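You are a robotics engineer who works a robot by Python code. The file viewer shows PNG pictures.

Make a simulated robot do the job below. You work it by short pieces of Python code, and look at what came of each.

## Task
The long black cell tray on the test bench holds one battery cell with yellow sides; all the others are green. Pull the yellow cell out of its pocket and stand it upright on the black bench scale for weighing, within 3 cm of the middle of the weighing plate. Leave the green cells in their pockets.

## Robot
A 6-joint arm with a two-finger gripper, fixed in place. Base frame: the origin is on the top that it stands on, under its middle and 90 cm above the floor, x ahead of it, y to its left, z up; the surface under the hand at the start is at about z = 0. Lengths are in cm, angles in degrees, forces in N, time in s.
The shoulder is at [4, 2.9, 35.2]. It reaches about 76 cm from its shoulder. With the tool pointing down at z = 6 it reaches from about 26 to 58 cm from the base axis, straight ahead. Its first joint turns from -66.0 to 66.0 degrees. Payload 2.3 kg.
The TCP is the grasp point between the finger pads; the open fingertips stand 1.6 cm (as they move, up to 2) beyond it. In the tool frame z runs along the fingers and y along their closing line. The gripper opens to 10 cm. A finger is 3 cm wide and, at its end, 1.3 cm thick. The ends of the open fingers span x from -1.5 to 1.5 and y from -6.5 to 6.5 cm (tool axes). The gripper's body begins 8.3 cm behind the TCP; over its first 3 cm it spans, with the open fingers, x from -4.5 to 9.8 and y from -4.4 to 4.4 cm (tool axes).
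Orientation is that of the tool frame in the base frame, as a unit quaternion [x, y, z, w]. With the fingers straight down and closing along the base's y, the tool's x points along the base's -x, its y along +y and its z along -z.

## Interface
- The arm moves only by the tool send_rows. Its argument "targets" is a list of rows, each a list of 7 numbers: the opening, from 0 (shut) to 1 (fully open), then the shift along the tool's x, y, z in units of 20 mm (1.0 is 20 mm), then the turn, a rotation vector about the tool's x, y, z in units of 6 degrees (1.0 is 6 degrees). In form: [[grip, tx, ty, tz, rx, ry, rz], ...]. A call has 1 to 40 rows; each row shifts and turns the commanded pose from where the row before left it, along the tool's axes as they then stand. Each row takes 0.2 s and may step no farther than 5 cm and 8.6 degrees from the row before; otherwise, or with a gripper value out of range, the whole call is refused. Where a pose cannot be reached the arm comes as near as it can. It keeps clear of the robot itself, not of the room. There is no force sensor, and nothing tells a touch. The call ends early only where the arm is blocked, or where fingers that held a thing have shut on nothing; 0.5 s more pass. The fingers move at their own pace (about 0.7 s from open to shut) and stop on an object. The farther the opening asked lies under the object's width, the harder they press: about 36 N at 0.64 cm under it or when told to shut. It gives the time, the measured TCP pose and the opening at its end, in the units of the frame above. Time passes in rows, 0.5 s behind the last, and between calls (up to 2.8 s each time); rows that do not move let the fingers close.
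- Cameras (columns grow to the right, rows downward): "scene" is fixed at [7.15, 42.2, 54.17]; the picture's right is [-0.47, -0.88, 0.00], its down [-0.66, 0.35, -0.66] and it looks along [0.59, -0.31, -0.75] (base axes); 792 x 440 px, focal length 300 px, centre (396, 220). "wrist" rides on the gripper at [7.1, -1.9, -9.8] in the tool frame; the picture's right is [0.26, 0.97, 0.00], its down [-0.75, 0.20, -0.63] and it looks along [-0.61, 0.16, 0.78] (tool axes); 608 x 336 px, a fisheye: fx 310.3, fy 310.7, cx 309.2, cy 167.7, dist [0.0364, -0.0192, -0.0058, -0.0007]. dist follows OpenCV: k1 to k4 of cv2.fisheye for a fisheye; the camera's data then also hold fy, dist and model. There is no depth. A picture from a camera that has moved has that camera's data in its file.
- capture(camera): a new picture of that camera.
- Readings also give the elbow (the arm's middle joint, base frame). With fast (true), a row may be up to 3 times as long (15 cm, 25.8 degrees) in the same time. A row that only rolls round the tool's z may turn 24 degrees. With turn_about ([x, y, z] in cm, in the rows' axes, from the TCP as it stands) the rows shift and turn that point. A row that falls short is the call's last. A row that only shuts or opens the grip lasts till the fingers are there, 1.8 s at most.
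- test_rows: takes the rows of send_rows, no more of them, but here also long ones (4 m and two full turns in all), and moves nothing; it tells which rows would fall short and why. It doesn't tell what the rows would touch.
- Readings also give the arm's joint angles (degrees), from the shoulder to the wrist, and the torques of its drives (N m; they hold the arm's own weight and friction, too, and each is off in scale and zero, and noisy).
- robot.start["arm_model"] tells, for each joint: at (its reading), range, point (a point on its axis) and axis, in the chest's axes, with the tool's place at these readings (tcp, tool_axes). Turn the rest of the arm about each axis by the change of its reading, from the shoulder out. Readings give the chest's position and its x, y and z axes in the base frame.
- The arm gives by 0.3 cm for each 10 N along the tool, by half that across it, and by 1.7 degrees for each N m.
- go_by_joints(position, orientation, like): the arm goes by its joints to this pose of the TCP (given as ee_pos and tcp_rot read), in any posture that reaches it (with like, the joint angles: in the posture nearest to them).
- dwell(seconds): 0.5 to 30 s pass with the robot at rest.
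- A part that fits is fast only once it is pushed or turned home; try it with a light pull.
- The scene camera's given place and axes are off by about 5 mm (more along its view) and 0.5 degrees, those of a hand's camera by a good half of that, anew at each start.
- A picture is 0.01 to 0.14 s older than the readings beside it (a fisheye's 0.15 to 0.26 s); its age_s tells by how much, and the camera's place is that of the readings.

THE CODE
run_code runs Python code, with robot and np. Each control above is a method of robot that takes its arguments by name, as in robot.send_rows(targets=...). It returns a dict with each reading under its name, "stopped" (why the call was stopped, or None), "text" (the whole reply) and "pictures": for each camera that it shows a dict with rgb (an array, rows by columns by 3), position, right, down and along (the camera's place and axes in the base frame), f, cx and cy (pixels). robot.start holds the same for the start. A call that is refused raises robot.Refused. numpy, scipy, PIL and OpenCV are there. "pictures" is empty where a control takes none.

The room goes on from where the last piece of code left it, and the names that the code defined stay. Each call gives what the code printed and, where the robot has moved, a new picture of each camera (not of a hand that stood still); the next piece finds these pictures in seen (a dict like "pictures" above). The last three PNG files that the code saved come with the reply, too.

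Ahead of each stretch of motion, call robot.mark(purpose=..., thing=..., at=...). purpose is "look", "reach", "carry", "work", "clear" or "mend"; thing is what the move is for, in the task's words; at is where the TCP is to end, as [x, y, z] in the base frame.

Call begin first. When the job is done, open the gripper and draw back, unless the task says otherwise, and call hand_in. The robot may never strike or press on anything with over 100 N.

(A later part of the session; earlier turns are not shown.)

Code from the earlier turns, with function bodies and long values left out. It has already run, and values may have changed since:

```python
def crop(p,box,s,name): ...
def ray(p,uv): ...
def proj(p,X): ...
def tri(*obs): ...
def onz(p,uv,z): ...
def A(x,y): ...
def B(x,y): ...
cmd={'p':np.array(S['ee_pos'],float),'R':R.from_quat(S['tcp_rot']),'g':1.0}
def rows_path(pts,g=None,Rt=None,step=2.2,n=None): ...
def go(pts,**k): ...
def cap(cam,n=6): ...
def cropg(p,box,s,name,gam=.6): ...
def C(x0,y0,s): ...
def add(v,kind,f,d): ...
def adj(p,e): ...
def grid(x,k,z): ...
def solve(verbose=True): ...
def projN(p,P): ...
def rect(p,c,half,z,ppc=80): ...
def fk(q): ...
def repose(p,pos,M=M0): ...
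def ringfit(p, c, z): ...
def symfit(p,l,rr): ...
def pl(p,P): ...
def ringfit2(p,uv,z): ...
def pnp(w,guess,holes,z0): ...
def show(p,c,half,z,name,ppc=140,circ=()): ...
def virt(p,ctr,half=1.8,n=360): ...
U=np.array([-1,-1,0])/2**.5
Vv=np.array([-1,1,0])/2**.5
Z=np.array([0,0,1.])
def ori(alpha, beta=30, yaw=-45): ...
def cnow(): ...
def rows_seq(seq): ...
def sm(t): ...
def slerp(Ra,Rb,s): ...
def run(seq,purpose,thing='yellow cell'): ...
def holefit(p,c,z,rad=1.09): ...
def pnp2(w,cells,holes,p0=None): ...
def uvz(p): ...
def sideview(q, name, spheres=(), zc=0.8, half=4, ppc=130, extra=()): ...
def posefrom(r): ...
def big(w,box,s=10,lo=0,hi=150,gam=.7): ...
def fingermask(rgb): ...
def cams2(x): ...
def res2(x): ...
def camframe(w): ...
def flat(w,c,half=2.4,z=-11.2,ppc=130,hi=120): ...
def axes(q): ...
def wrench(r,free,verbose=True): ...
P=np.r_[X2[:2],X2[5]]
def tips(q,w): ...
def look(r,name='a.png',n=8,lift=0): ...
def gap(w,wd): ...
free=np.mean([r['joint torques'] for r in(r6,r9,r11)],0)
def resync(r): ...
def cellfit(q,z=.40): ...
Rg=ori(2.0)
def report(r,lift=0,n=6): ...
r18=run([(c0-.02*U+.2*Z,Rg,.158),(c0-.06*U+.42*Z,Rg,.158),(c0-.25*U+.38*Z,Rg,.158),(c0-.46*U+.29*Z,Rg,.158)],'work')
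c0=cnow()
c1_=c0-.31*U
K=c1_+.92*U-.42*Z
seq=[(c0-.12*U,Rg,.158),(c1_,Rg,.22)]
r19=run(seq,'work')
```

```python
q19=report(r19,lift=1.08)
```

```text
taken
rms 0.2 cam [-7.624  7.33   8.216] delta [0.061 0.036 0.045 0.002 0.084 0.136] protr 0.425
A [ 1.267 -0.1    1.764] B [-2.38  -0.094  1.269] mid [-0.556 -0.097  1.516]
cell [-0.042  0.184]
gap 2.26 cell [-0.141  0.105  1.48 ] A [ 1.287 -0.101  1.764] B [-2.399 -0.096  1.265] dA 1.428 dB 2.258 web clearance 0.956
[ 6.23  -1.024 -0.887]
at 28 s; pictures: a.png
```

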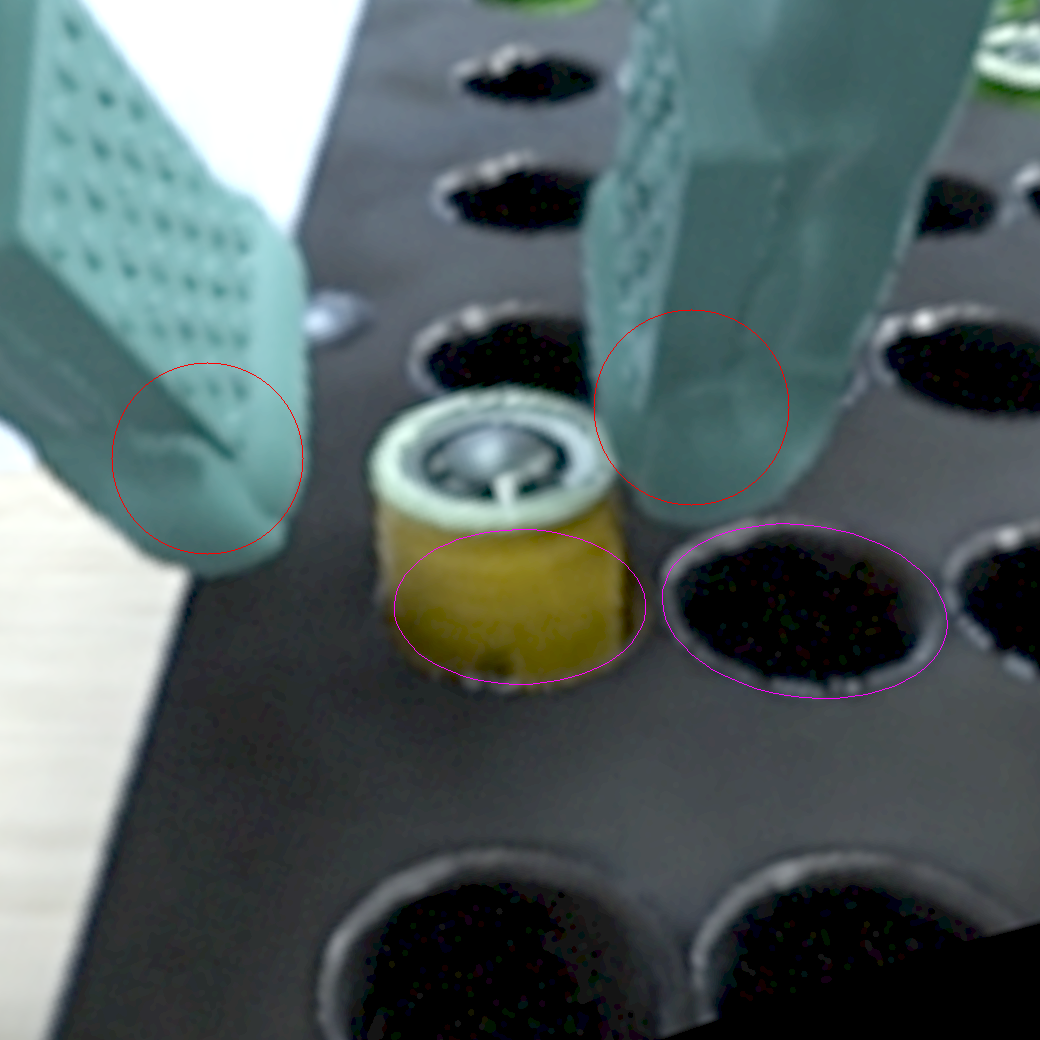

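```python
Rg=cmd['R'];c0=cnow()
r20=run([(c0+.13*U-.04*Z,Rg,.15)],'work')
```

```text
{'clock': 28.8, 'ee_pos': [53.81, 17.11, 10.55], 'tcp_rot': [0.354, 0.896, -0.16, 0.215], 'width': 1.78, 'joint angles': [-28.9, 72.2, 0.0, 55.8, -38.0, 56.8, 94.7], 'joint torques': [-3.4, -11.87, -0.15, -5.43, -0.39, -1.36, -0.03], 'stopped': None}
cmd tcp [53.922 17.4   10.677] fk [53.782 17.146 10.647] 
c cmd [53.724 17.355  9.274] c fk [53.574 17.085  9.246] uvz -0.4515122243628233 0.07852487946812717 1.6347130263195933 rot err [-0.643  0.42  -0.178]
at 29 s; pictures: scene, wrist
```

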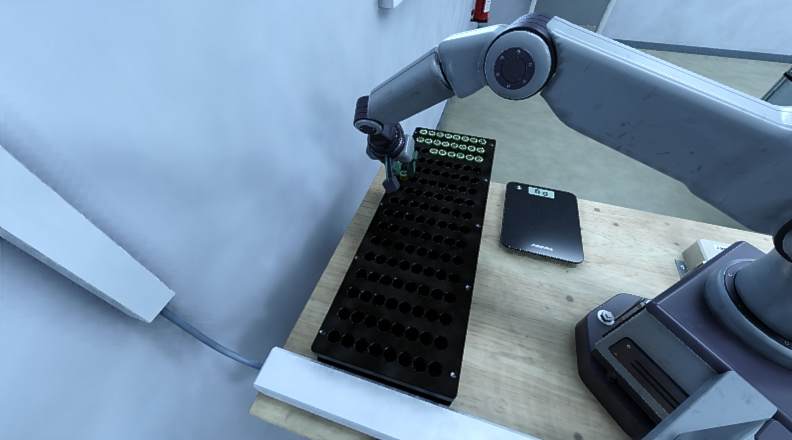

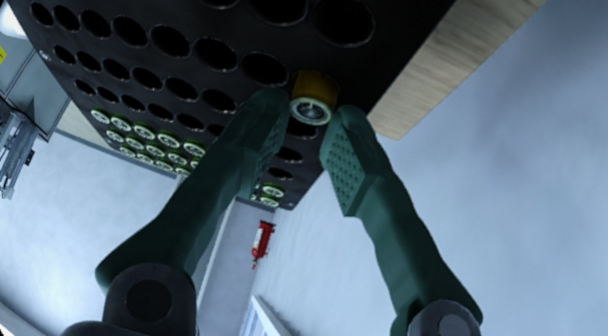

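```python
q20=report(r20,lift=.92)
```

```text
taken
rms 0.19 cam [-7.844  7.198  8.071] delta [-0.113 -0.028  0.034 -0.036 -0.022  0.139] protr 0.43
A [ 1.341 -0.06   1.682] B [-1.87  -0.075  1.252] mid [-0.265 -0.068  1.467]
cell [-0.396  0.028]
gap 1.665 cell [-0.233  0.005  1.32 ] A [ 1.283 -0.056  1.682] B [-1.814 -0.071  1.267] dA 1.516 dB 1.581 web clearance 0.874
[ 6.707 -0.901 -0.162]
at 29 s; pictures: a.png
```

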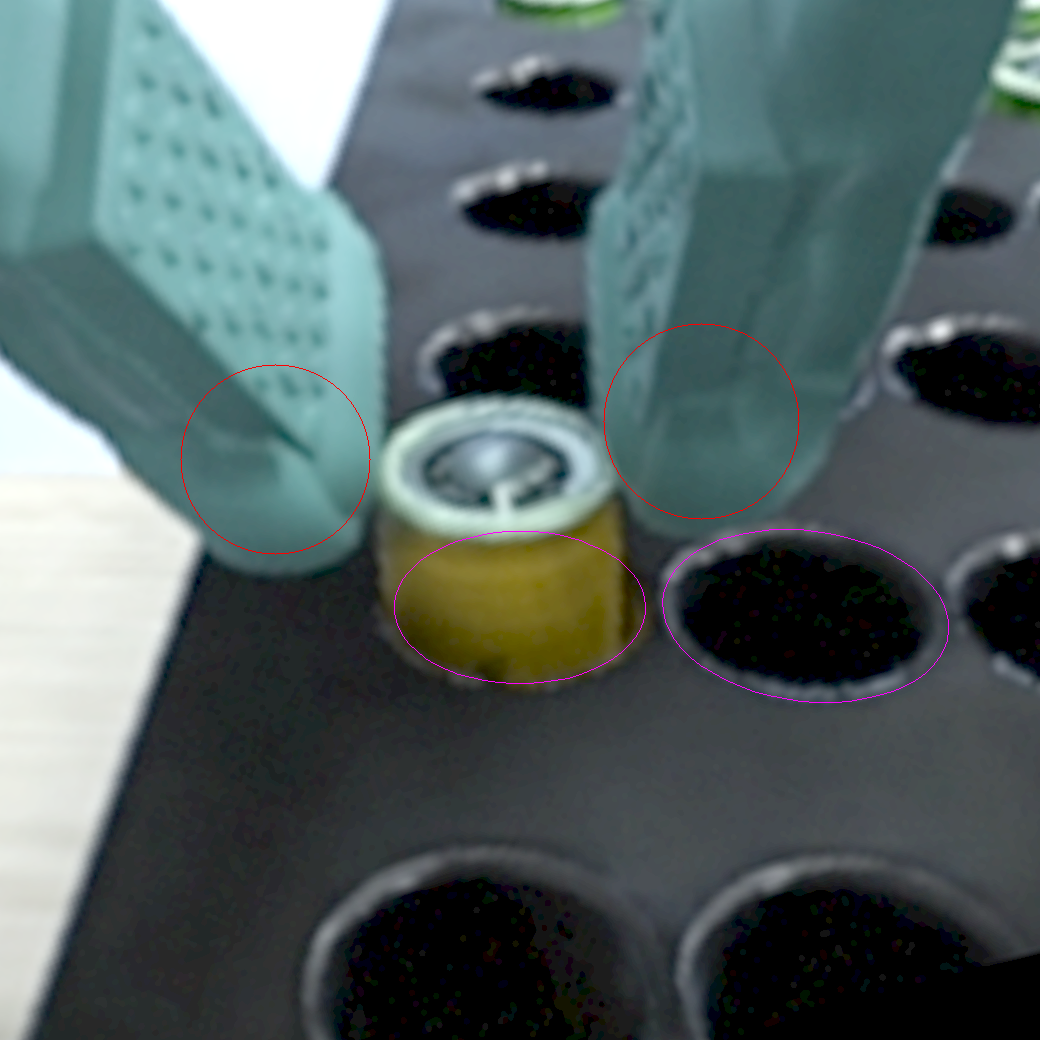

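```python
Rg=cmd['R'];c0=cnow();ca=c0+.84*U+.12*Z;cb=ca+.22*U;K=cb-1.08*U-.2*Z
seq=[(c0+.25*U+.03*Z,Rg,.15),(c0+.6*U+.14*Z,Rg,.15),(ca+.05*U,Rg,.15),(cb,Rg,.22)]
for s in(.06,.3,.6,.87,1):
    Ri=ori(-7+9*s);seq.append((K+(Ri*Rg.inv()).apply(cb-K),Ri,.22))
r21=run(seq,'work')
```

```text
{'clock': 30.9, 'ee_pos': [53.18, 16.66, 10.5], 'tcp_rot': [0.37, 0.892, -0.083, 0.246], 'width': 2.27, 'joint angles': [-27.7, 64.6, 0.0, 74.3, -47.2, 39.6, 109.7], 'joint torques': [-0.05, -9.88, -0.2, -1.88, -0.17, 0.97, -0.15], 'stopped': None}
cmd tcp [53.003 16.481 10.635] fk [53.085 16.61  10.559] 
c cmd [52.962 16.592  9.223] c fk [53.043 16.72   9.147] uvz 0.18187042222974534 0.19543458683629497 1.5351579552531192 rot err [-0.037  0.011  0.365]
at 31 s; pictures: scene, wrist
```

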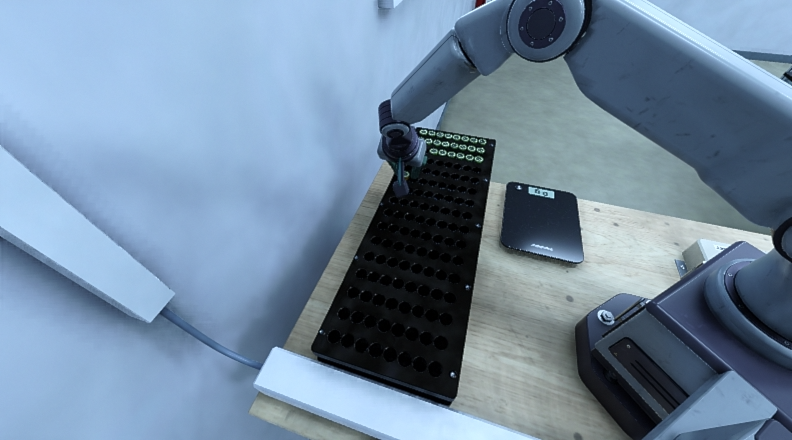

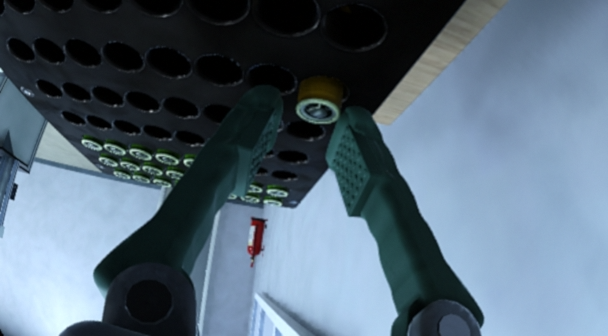

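```python
q21=report(r21,lift=.95)
```

```text
taken
rms 0.71 cam [-9.138  5.975  7.841] delta [-0.1    0.078  0.037  0.057 -0.335 -0.311] protr 0.412
A [ 2.255 -0.017  1.345] B [-1.474 -0.007  1.447] mid [ 0.391 -0.012  1.396]
cell [0.014 0.41 ]
gap 2.215 cell [-0.09  -0.155  1.35 ] A [ 2.227 -0.016  1.349] B [-1.446 -0.005  1.449] dA 2.318 dB 1.356 web clearance 0.898
[-3.922 -0.142 -0.339]
at 31 s; pictures: a.png
```

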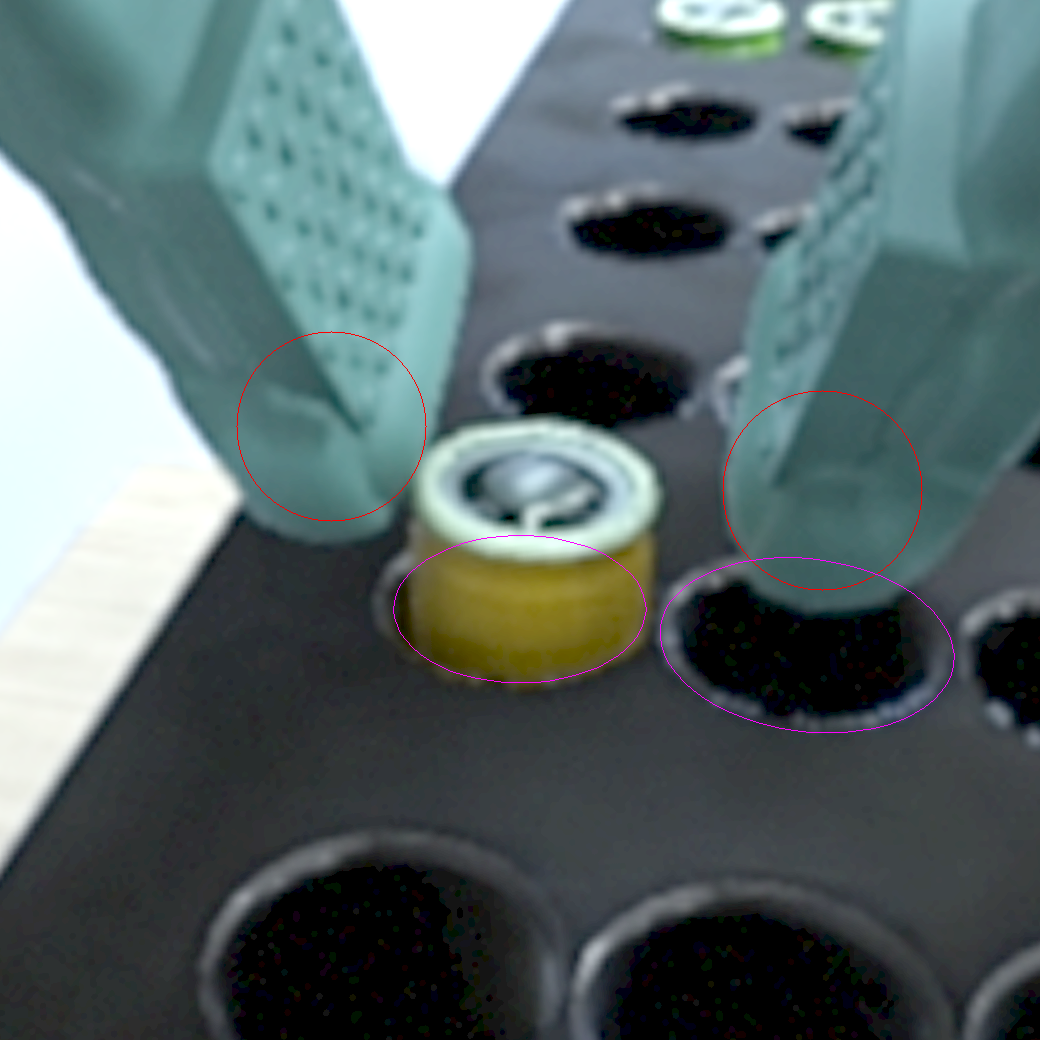

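```python
Rg=cmd['R'];c0=cnow();K=c0-1.21*U-.41*Z
seq=[]
for s in(.15,.5,.85,1):
    Ri=ori(2+8*s);seq.append((K+(Ri*Rg.inv()).apply(c0-K)+.09*U*min(1,3*s),Ri,.22))
r22=run(seq,'work')
```

```text
{'clock': 32.0, 'ee_pos': [52.95, 16.45, 10.44], 'tcp_rot': [0.39, 0.88, -0.019, 0.27], 'width': 2.27, 'joint angles': [-26.6, 61.3, 0.0, 84.2, -61.1, 29.1, 127.7], 'joint torques': [-0.58, -9.13, -0.19, -1.26, -0.1, 0.97, -0.1], 'stopped': None}
cmd tcp [52.769 16.247 10.442] fk [52.913 16.346 10.457] 
c cmd [52.866 16.497  9.05 ] c fk [53.011 16.599  9.066] uvz 0.2899701352813376 0.132470107597813 1.4543333699762488 rot err [ 0.119 -0.015 -0.048]
at 32 s; pictures: scene, wrist
```

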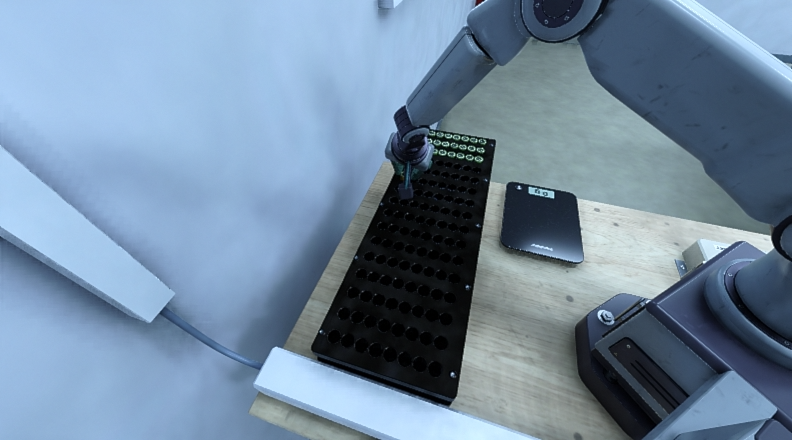

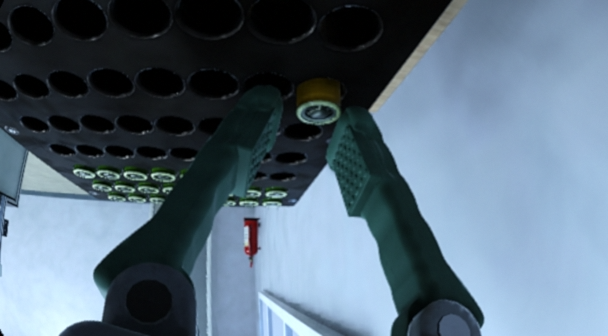

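```python
q22=report(r22,lift=.7)
```

```text
taken
rms 0.34 cam [-9.865  5.325  7.405] delta [-0.144  0.012 -0.071 -0.034  0.059 -0.279] protr 0.438
A [2.299 0.044 0.96 ] B [-1.376  0.051  1.599] mid [0.461 0.048 1.28 ]
cell [0.071 0.071]
gap 2.28 cell [0.104 0.017 1.1  ] A [2.304 0.044 0.959] B [-1.381  0.051  1.6  ] dA 2.199 dB 1.486 web clearance 0.673
[-4.857 -1.062 -0.067]
at 32 s; pictures: a.png
```

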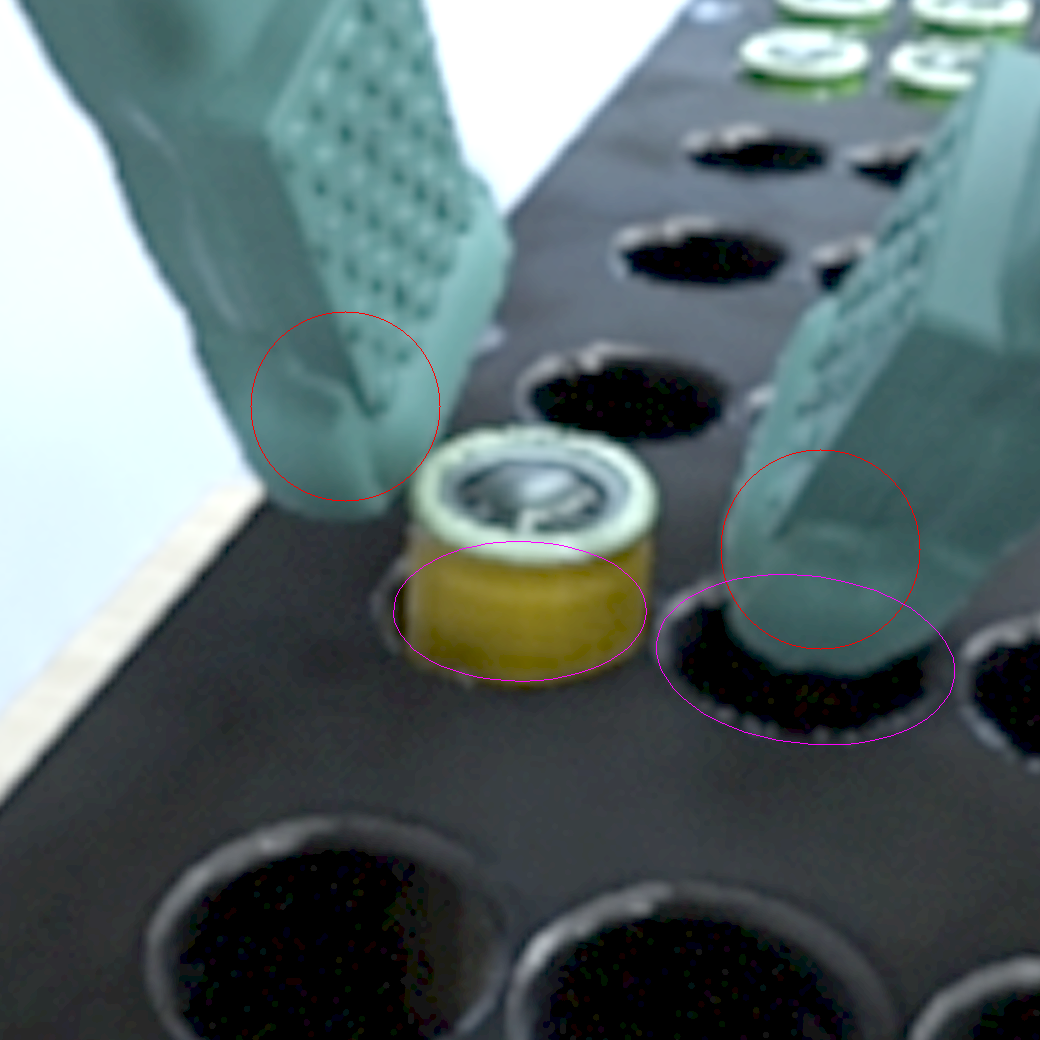

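```python
Rg=cmd['R'];c0=cnow()
r23=run([(c0-.08*U-.02*Z,Rg,.15)],'work')
```

```text
{'clock': 32.7, 'ee_pos': [52.84, 16.15, 10.41], 'tcp_rot': [0.388, 0.881, -0.022, 0.271], 'width': 1.49, 'joint angles': [-26.6, 61.3, 0.0, 84.6, -61.8, 29.0, 128.3], 'joint torques': [-1.58, -9.97, -0.23, -3.43, -0.2, 0.27, -0.14], 'stopped': None}
cmd tcp [52.826 16.304 10.422] fk [52.801 16.254 10.358] 
c cmd [52.923 16.553  9.03 ] c fk [52.897 16.503  8.966] uvz 0.4382174168081601 0.14508400443933828 1.3545700468199868 rot err [-0.05   0.008  0.068]
at 33 s; pictures: scene, wrist
```

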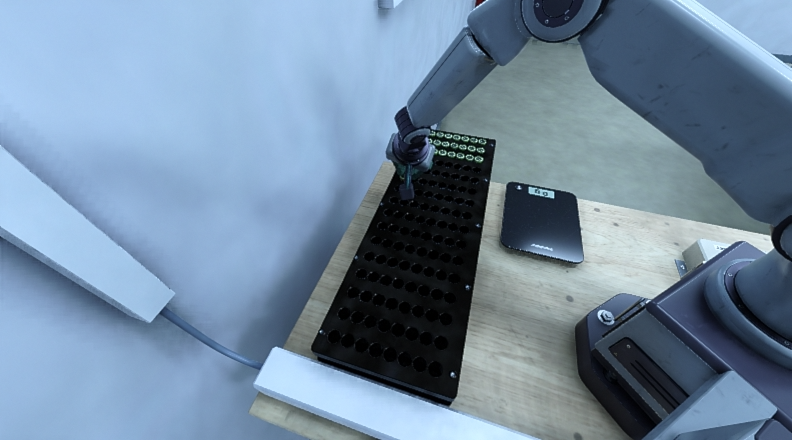

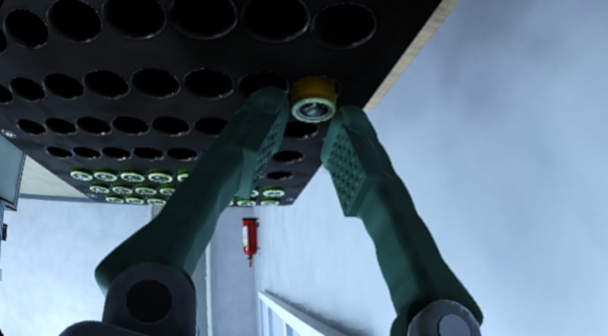

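```python
q23=report(r23,lift=.65)
```

```text
taken
rms 0.31 cam [-9.817  5.344  7.439] delta [ 0.052  0.169 -0.04  -0.152  0.418  0.821] protr 0.425
A [1.748 0.058 1.124] B [-1.149  0.067  1.681] mid [0.299 0.062 1.403]
cell [0.057 0.   ]
gap 1.76 cell [ 0.103 -0.043  1.05 ] A [1.877 0.047 1.081] B [-1.285  0.057  1.689] dA 1.773 dB 1.389 web clearance 0.475
[-0.62  -0.779 -0.567]
at 33 s; pictures: a.png
```

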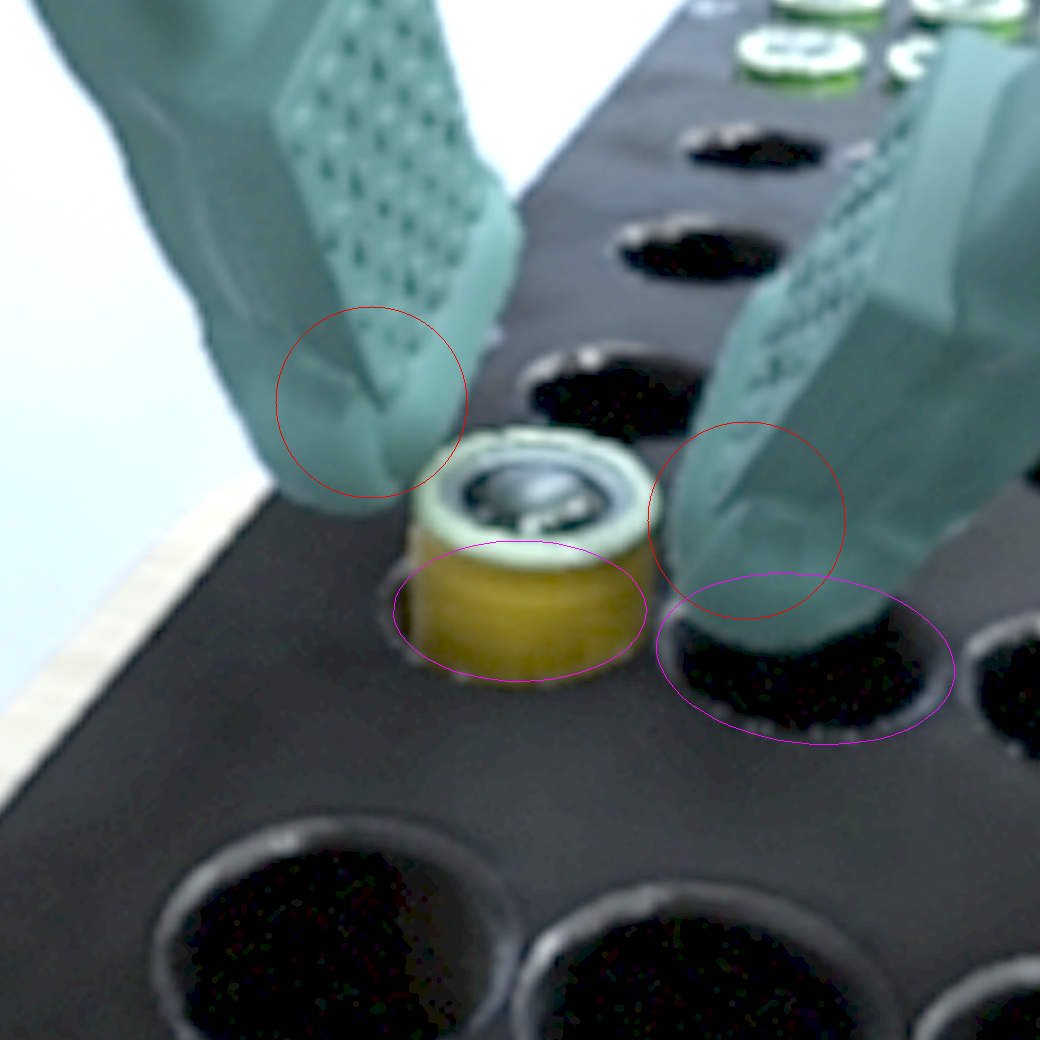

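```python
r24=robot.dwell(seconds=.5);print(r24['text'])
q24=report(r24,lift=0)
```

```text
clock: 33.2
ee_pos: [52.84, 16.18, 10.41]
tcp_rot: [0.388, 0.881, -0.022, 0.271]
width: 1.49
joint angles: [-26.6, 61.3, 0.0, 84.5, -61.7, 29.1, 128.1]
joint torques: [-1.26, -10.31, -0.18, -3.24, -0.29, 0.18, -0.12]
elbow: [28.95, 14.51, 47.37]
chest position: [-0.05, -0.04, 35.21]
chest axes: [[1.0, 0.0, 0.0], [0.0, 1.0, 0.0], [0.0, 0.0, 1.0]]
taken
rms 0.32 cam [-9.969  5.161  7.267] delta [-0.203 -0.028 -0.033 -0.08  -0.064  0.144] protr 0.437
A [2.113 0.014 0.962] B [-0.792  0.015  1.476] mid [0.661 0.015 1.219]
cell [-0.113  0.028]
gap 1.46 cell [-0.07  -0.002  0.4  ] A [2.099 0.015 0.967] B [-0.777  0.016  1.475] dA 2.168 dB 0.707 web clearance 0.526
[-0.224 -0.263 -0.032]
at 33 s; pictures: scene, wrist, a.png
```

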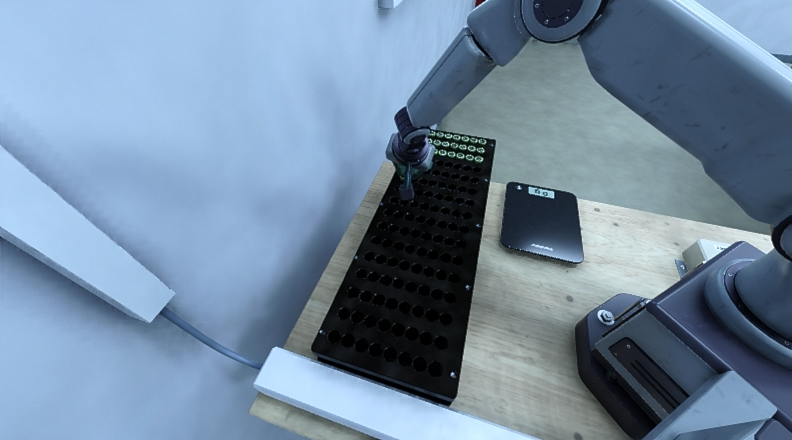

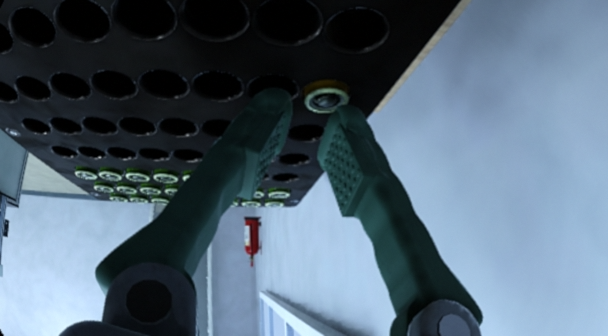

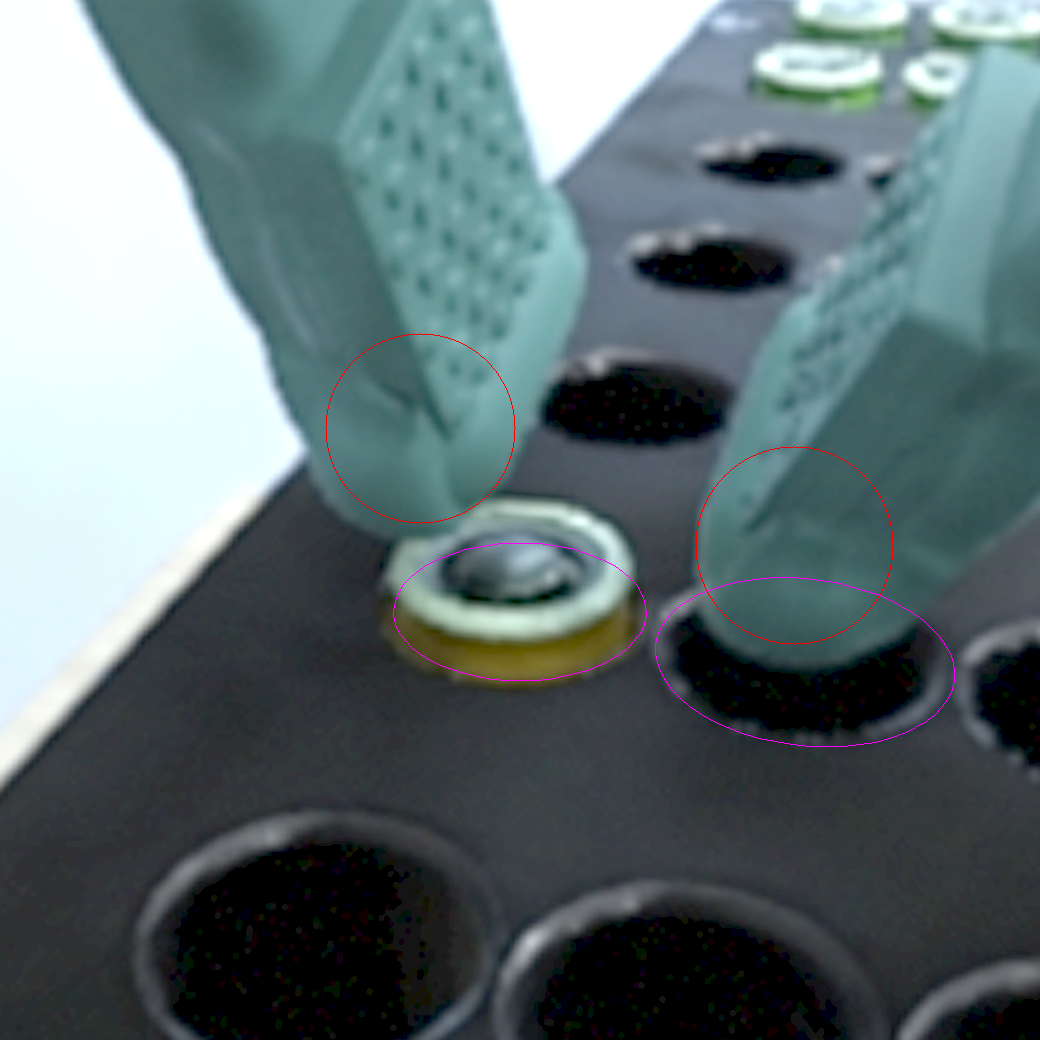

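```python
P=P-.18*U
Rg=ori(2.0);Ra=cmd['R'];c0=cnow();cg=np.array([53.255,16.814,8.223])-.18*U+.01*U
def at(s,z): c=c0+(cg-c0)*s;c[2]=z;return c
r25=run([(at(.4,9.0),slerp(Ra,Rg,.4),.23),(at(.9,8.85),slerp(Ra,Rg,.9),.23),(at(1,8.55),Rg,.23),(at(1,8.233),Rg,.23),(at(1,8.223),Rg,.158)],'mend')
```

```text
{'clock': 34.9, 'ee_pos': [53.42, 16.84, 9.91], 'tcp_rot': [0.372, 0.892, -0.085, 0.244], 'width': 1.74, 'joint angles': [-27.7, 66.4, 0.0, 71.7, -46.1, 40.5, 108.6], 'joint torques': [-2.25, -7.55, -0.19, -2.56, 0.04, -0.51, -0.08], 'stopped': None}
cmd tcp [53.417 16.823  9.635] fk [53.426 16.783  9.899] 
c cmd [53.375 16.934  8.223] c fk [53.377 16.89   8.486] uvz 0.005573063430510326 0.07960855495426164 0.8747901450635585 rot err [-0.151  0.327  0.06 ]
at 35 s; pictures: scene, wrist
```

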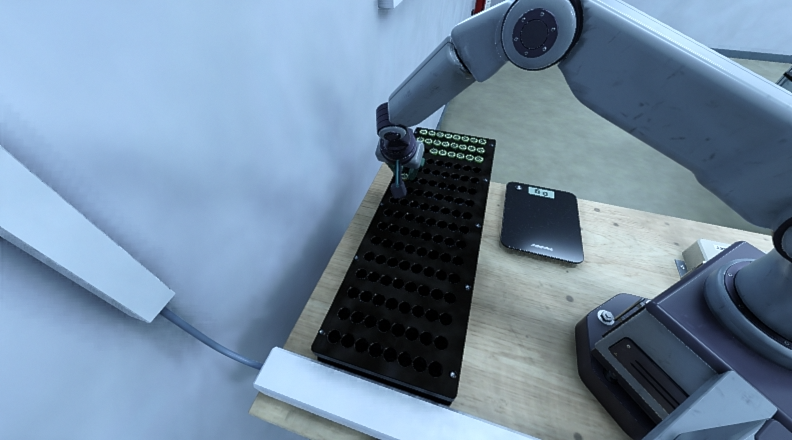

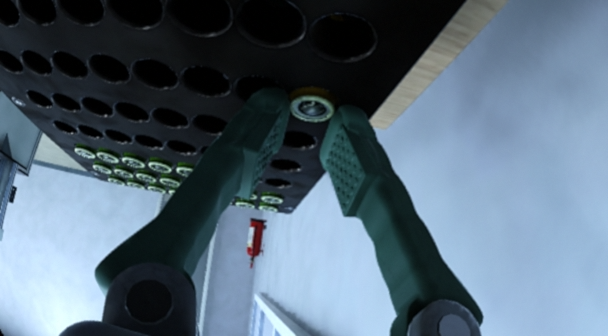

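```python
q25=report(r25)
```

```text
taken
rms 0.29 cam [-8.875  6.193  7.146] delta [-0.001 -0.006 -0.005 -0.327  0.099  0.172] protr 0.434
A [ 1.617 -0.039  0.703] B [-1.581 -0.032  0.81 ] mid [ 0.018 -0.036  0.756]
cell [ 0.042 -0.042]
gap 1.685 cell [ 0.009 -0.072  0.4  ] A [ 1.589 -0.037  0.707] B [-1.554 -0.03   0.813] dA 1.580 dB 1.563 web clearance 0.005
[ 2.071 -0.863  6.262]
at 35 s; pictures: a.png
```

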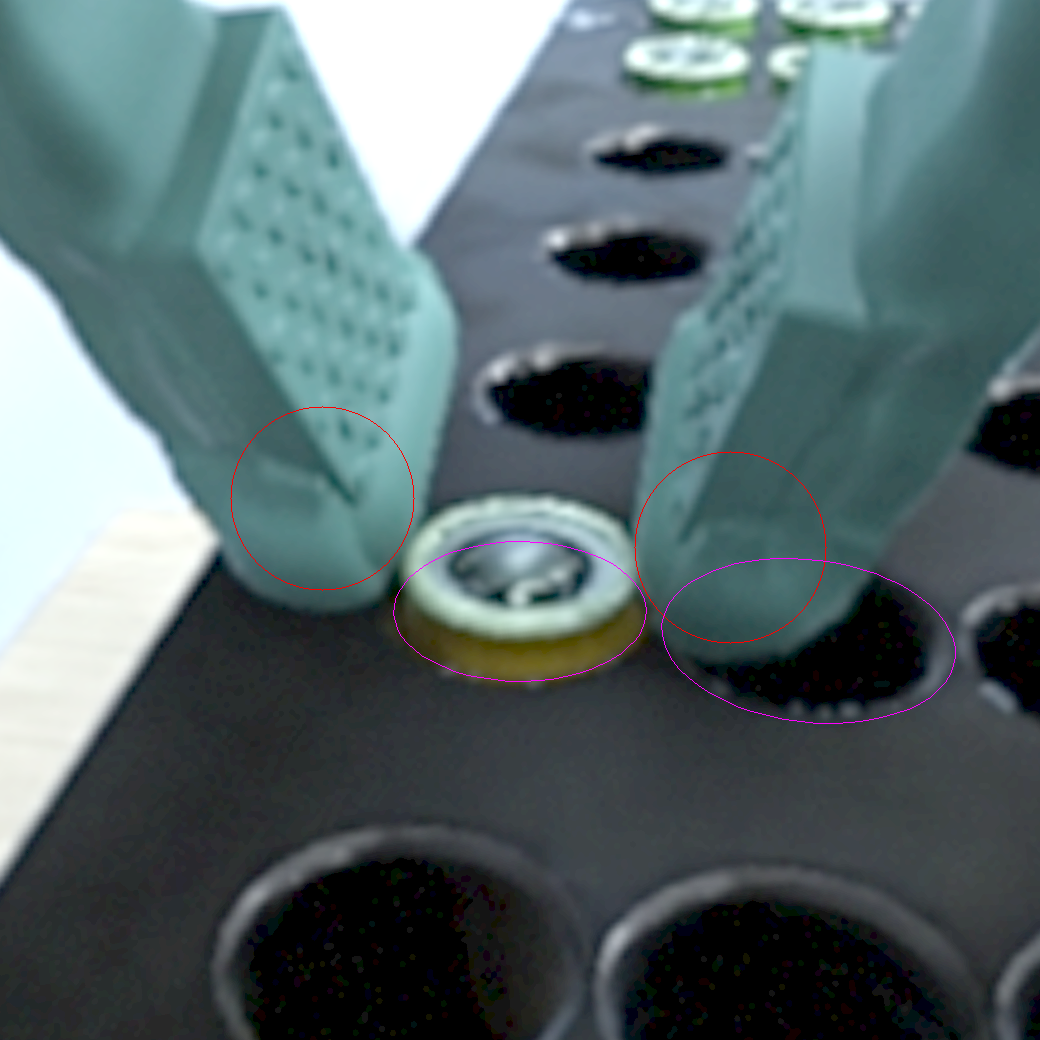

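```python
c0=cnow()
pts=[(0,0,.22),(0,0,.4),(-.015,.025,.6),(-.03,.05,.87),(-.04,.05,1.17),(-.08,.05,1.42),(-.27,.05,1.41),(-.48,.05,1.32)]
r26=run([(c0+a*U+b*Vv+dz*Z,Rg,.158) for a,b,dz in pts],'work')
print(wrench(r26,free,False)['mid'])
```

```text
{'clock': 36.7, 'ee_pos': [53.66, 17.04, 11.1], 'tcp_rot': [0.373, 0.891, -0.088, 0.242], 'width': 1.62, 'joint angles': [-27.9, 65.3, 0.0, 70.9, -44.3, 42.1, 106.4], 'joint torques': [-2.74, -11.34, -0.15, -5.29, -0.42, -1.01, -0.06], 'stopped': None}
cmd tcp [53.721 17.198 10.955] fk [53.573 17.071 11.031] 
c cmd [53.679 17.309  9.543] c fk [53.517 17.176  9.619] uvz -0.2957772659541055 0.18232944117521804 2.0074249163826465 rot err [-0.255  0.563  0.077]
[ 5.28  -0.527  0.058]
at 37 s; pictures: scene, wrist
```

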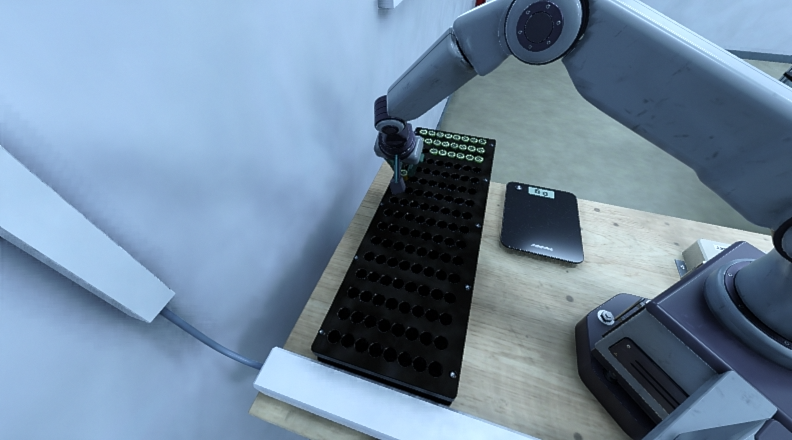

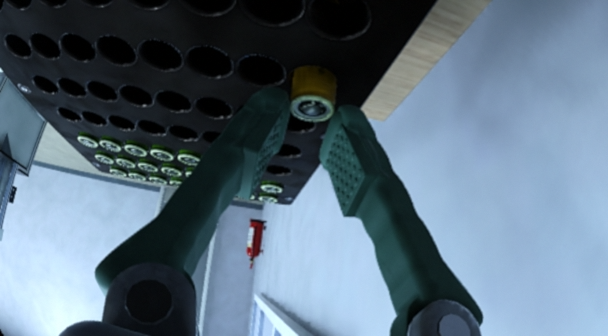

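```python
q26=report(r26,lift=1.05)
```

```text
taken
rms 0.21 cam [-8.787  6.33   8.25 ] delta [-0.169 -0.064  0.038 -0.228  0.143  0.402] protr 0.445
A [1.409 0.026 1.773] B [-1.669  0.03   1.875] mid [-0.13   0.028  1.824]
cell [-0.113  0.028]
gap 1.65 cell [-0.167  0.004  1.45 ] A [1.424 0.025 1.771] B [-1.684  0.029  1.873] dA 1.592 dB 1.517 web clearance 0.975
[ 5.28  -0.527  0.058]
at 37 s; pictures: a.png
```

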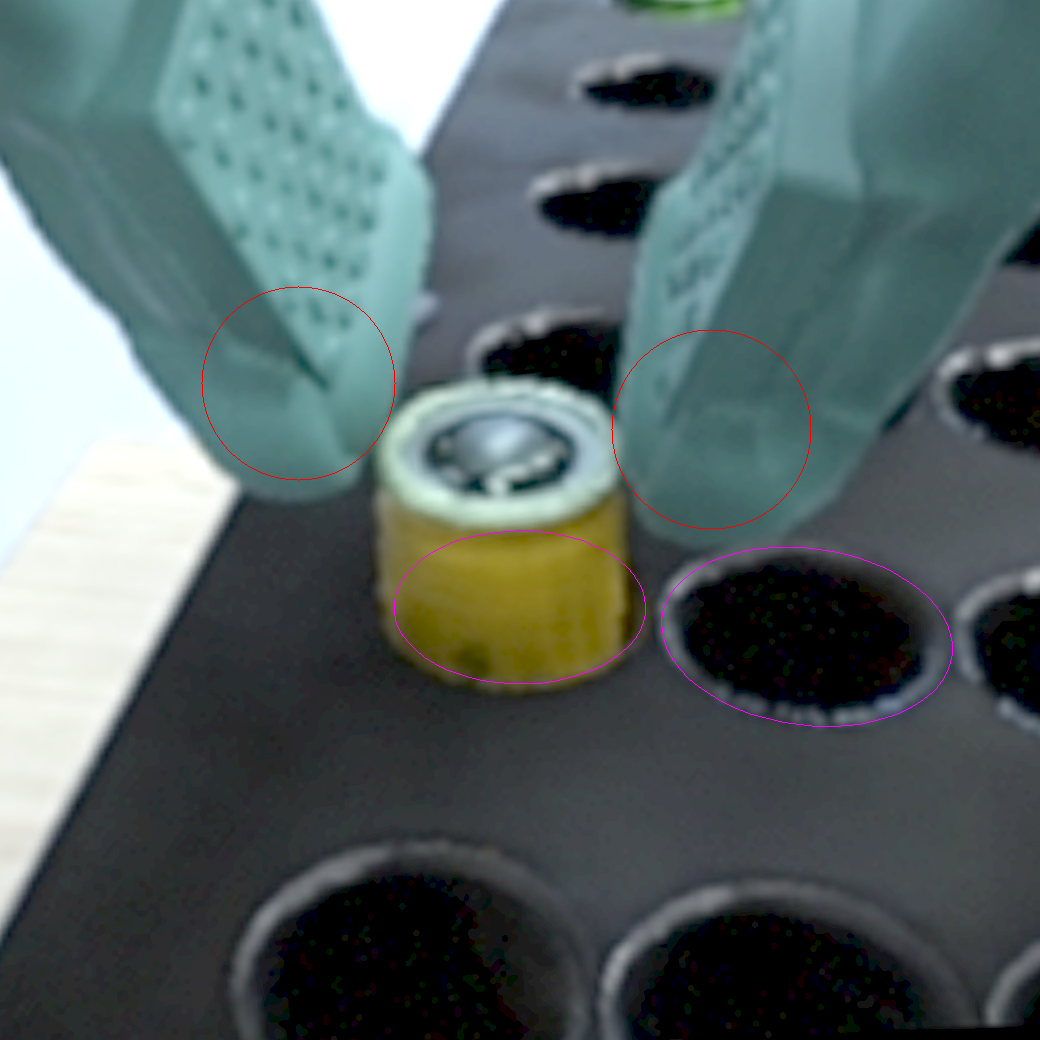

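```python
c0=cnow();c1_=c0-.21*U;K=c1_+.92*U-.42*Z
seq=[(c0-.11*U,Rg,.158),(c0-.11*U,Rg,.2)]
for s in(.08,.4,.8,1):
    Ri=ori(2-6.5*s);seq.append((K+(Ri*Rg.inv()).apply(c1_-K)-.06*s*Z,Ri,.2))
_rs=rows_seq
def rows_seq(seq):
    rows,new=_rs(seq);return [[0. if abs(v)<1e-9 else v for v in r_] for r_ in rows],new
r27=run(seq,'work')
```

```text
{'clock': 38.2, 'ee_pos': [54.04, 17.49, 10.78], 'tcp_rot': [0.36, 0.896, -0.135, 0.224], 'width': 2.02, 'joint angles': [-28.7, 70.5, 0.0, 59.2, -39.0, 52.7, 97.5], 'joint torques': [-1.65, -10.9, -0.25, -3.67, -0.52, 0.23, -0.13], 'stopped': None}
cmd tcp [54.012 17.489 10.785] fk [54.022 17.41  10.768] 
c cmd [53.857 17.487  9.376] c fk [53.865 17.405  9.36 ] uvz -0.7041039026171444 0.09823641929057818 1.7481653149637175 rot err [-0.153  0.087 -0.176]
at 38 s; pictures: scene, wrist
```

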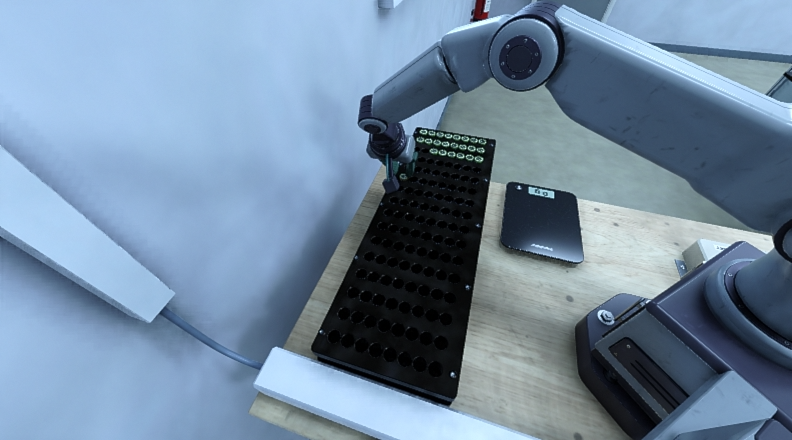

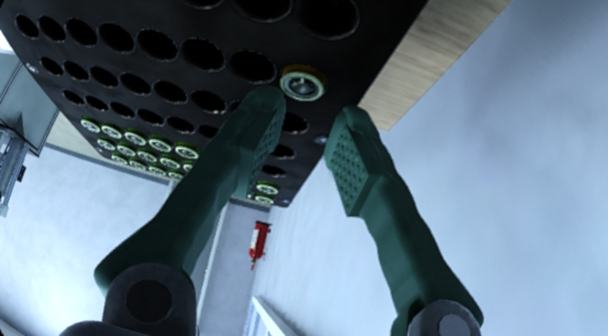

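```python
q27=report(r27,lift=.92)
```

```text
taken
rms 0.22 cam [-7.841  7.212  8.238] delta [-0.031  0.085  0.013  0.013  0.263  0.914] protr 0.405
A [ 1.023 -0.023  1.737] B [-2.45  -0.04   1.509] mid [-0.714 -0.032  1.623]
cell [0.071 0.354]
gap 2.055 cell [-0.074 -0.245  1.32 ] A [ 1.04  -0.024  1.736] B [-2.467 -0.041  1.506] dA 1.114 dB 2.393 web clearance 0.933
[-0.073 -0.516 -1.954]
at 38 s; pictures: a.png
```

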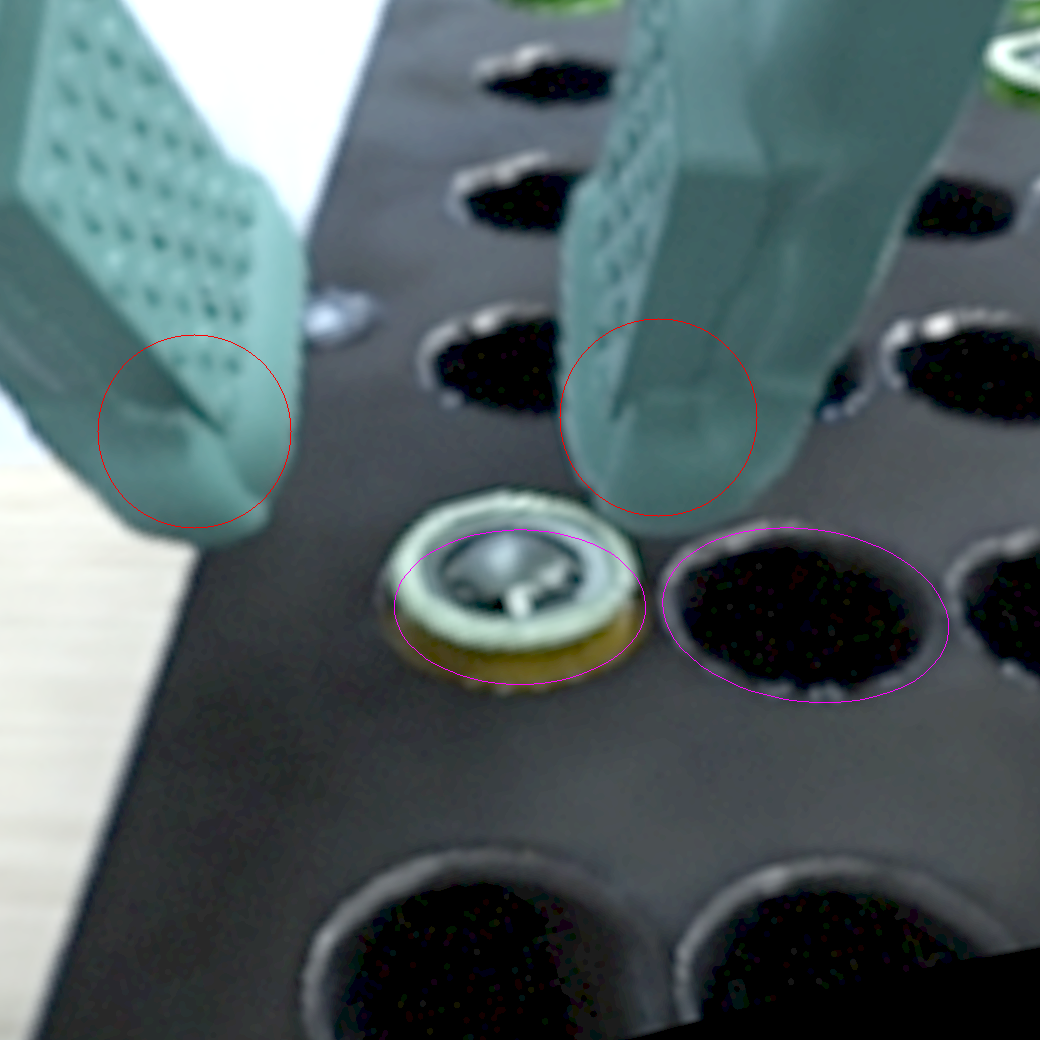

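```python
Rg=ori(2.0);Ra=cmd['R'];c0=cnow()
cg=np.array([53.255,16.814,8.223])-.15*U+.02*Vv
r28=run([(at(.45,9.25),slerp(Ra,Rg,.45),.23),(at(.95,8.92),slerp(Ra,Rg,.95),.23),(at(1,8.55),Rg,.23),(at(1,8.213),Rg,.23),(at(1,8.203),Rg,.154)],'mend')
```

```text
{'clock': 39.6, 'ee_pos': [53.34, 16.85, 9.92], 'tcp_rot': [0.374, 0.89, -0.083, 0.247], 'width': 1.72, 'joint angles': [-27.8, 66.1, 0.0, 72.5, -47.0, 40.0, 109.8], 'joint torques': [-1.73, -7.64, -0.14, -2.91, -0.04, -0.4, -0.12], 'stopped': None}
cmd tcp [53.388 16.823  9.615] fk [53.344 16.796  9.936] 
c cmd [53.347 16.934  8.203] c fk [53.304 16.906  8.523] uvz 0.045669493353183176 0.1418775357179568 0.9113975829724339 rot err [-0.065 -0.087  0.035]
at 40 s; pictures: scene, wrist
```

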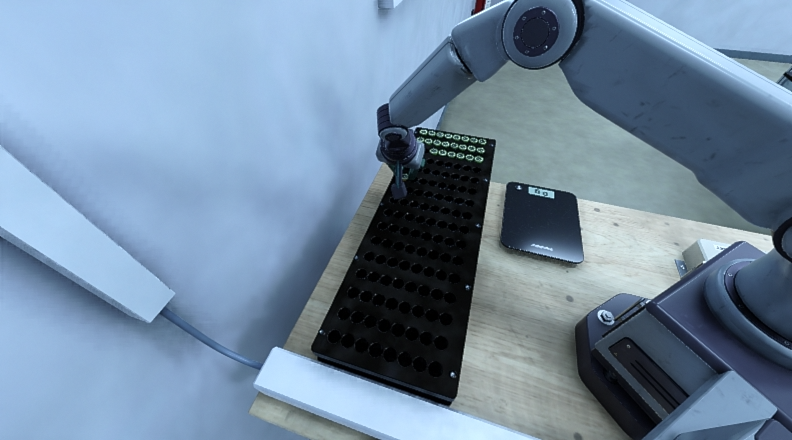

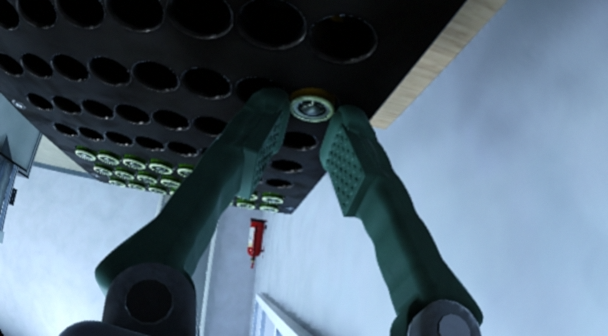

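```python
q28=report(r28)
```

```text
taken
rms 0.25 cam [-8.931  6.198  7.131] delta [ 0.026  0.018  0.042 -0.034 -0.019  0.335] protr 0.426
A [1.639 0.01  0.68 ] B [-1.538  0.005  0.809] mid [0.051 0.008 0.744]
cell [ 0.085 -0.   ]
gap 1.675 cell [ 0.039 -0.031  0.4  ] A [1.617 0.012 0.684] B [-1.515  0.007  0.811] dA 1.578 dB 1.555 web clearance 0.000
[ 1.934 -0.022  5.791]
at 40 s; pictures: a.png
```

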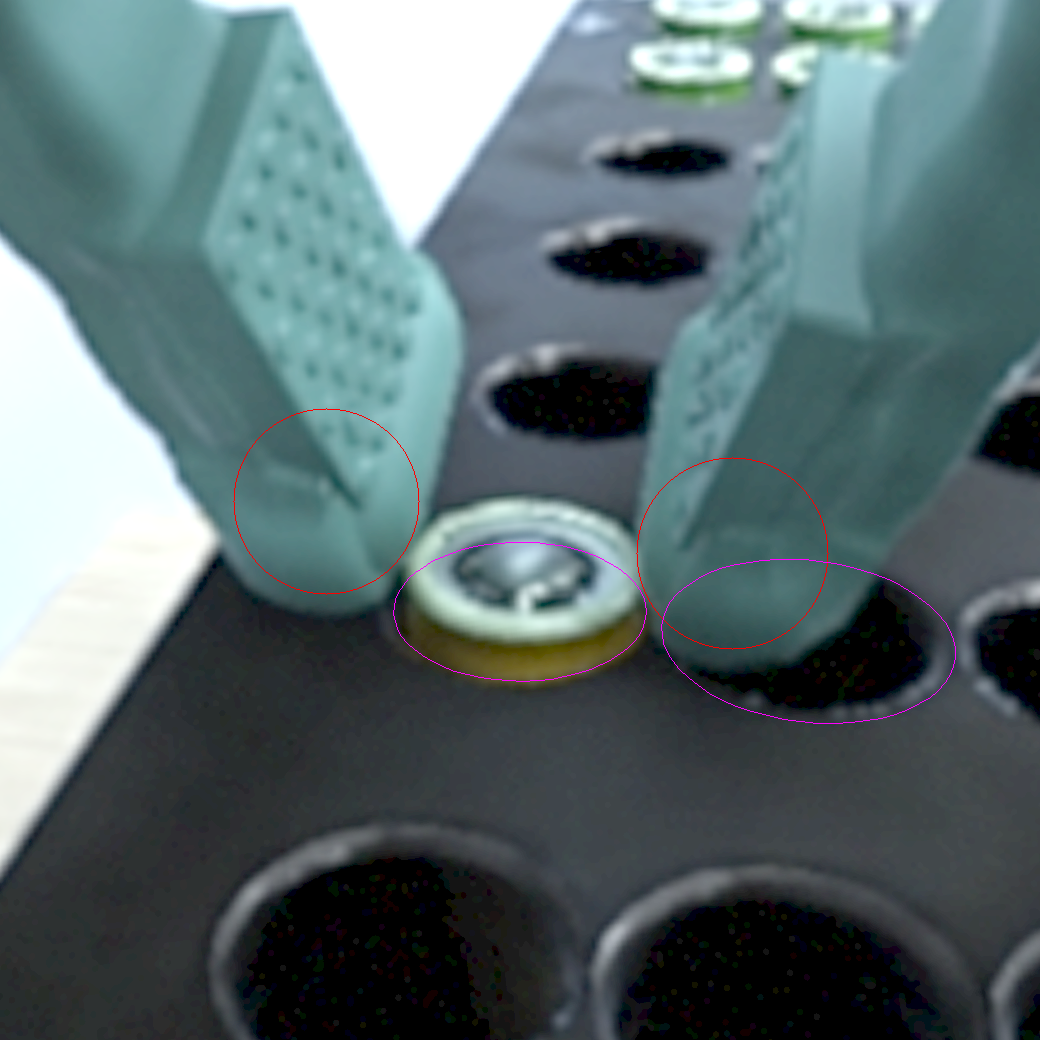

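```python
c0=cnow()
pts=[(0,0,.24,2),(0,0,.42,2),(-.015,.01,.62,2),(-.03,.02,.89,2),(-.05,.02,1.19,1.8),(-.12,.02,1.42,1.1),(-.3,.02,1.42,.3),(-.54,.02,1.34,.2)]
r29=run([(c0+a*U+b*Vv+dz*Z,ori(al),.154) for a,b,dz,al in pts],'work')
print(wrench(r29,free,False)['mid'])
```

```text
{'clock': 41.6, 'ee_pos': [53.59, 16.95, 11.01], 'tcp_rot': [0.37, 0.892, -0.101, 0.238], 'width': 1.69, 'joint angles': [-28.1, 66.4, 0.0, 68.5, -43.1, 44.7, 104.5], 'joint torques': [-3.68, -10.96, -0.19, -5.41, -0.32, -1.31, -0.09], 'stopped': None}
cmd tcp [53.787 17.25  10.956] fk [53.619 17.016 10.964] 
c cmd [53.715 17.33   9.543] c fk [53.54  17.088  9.55 ] uvz -0.24987053730805292 0.10374832182775168 1.93879662756523 rot err [-0.327  0.253 -0.195]
[ 6.341 -1.527  0.682]
at 42 s; pictures: scene, wrist
```

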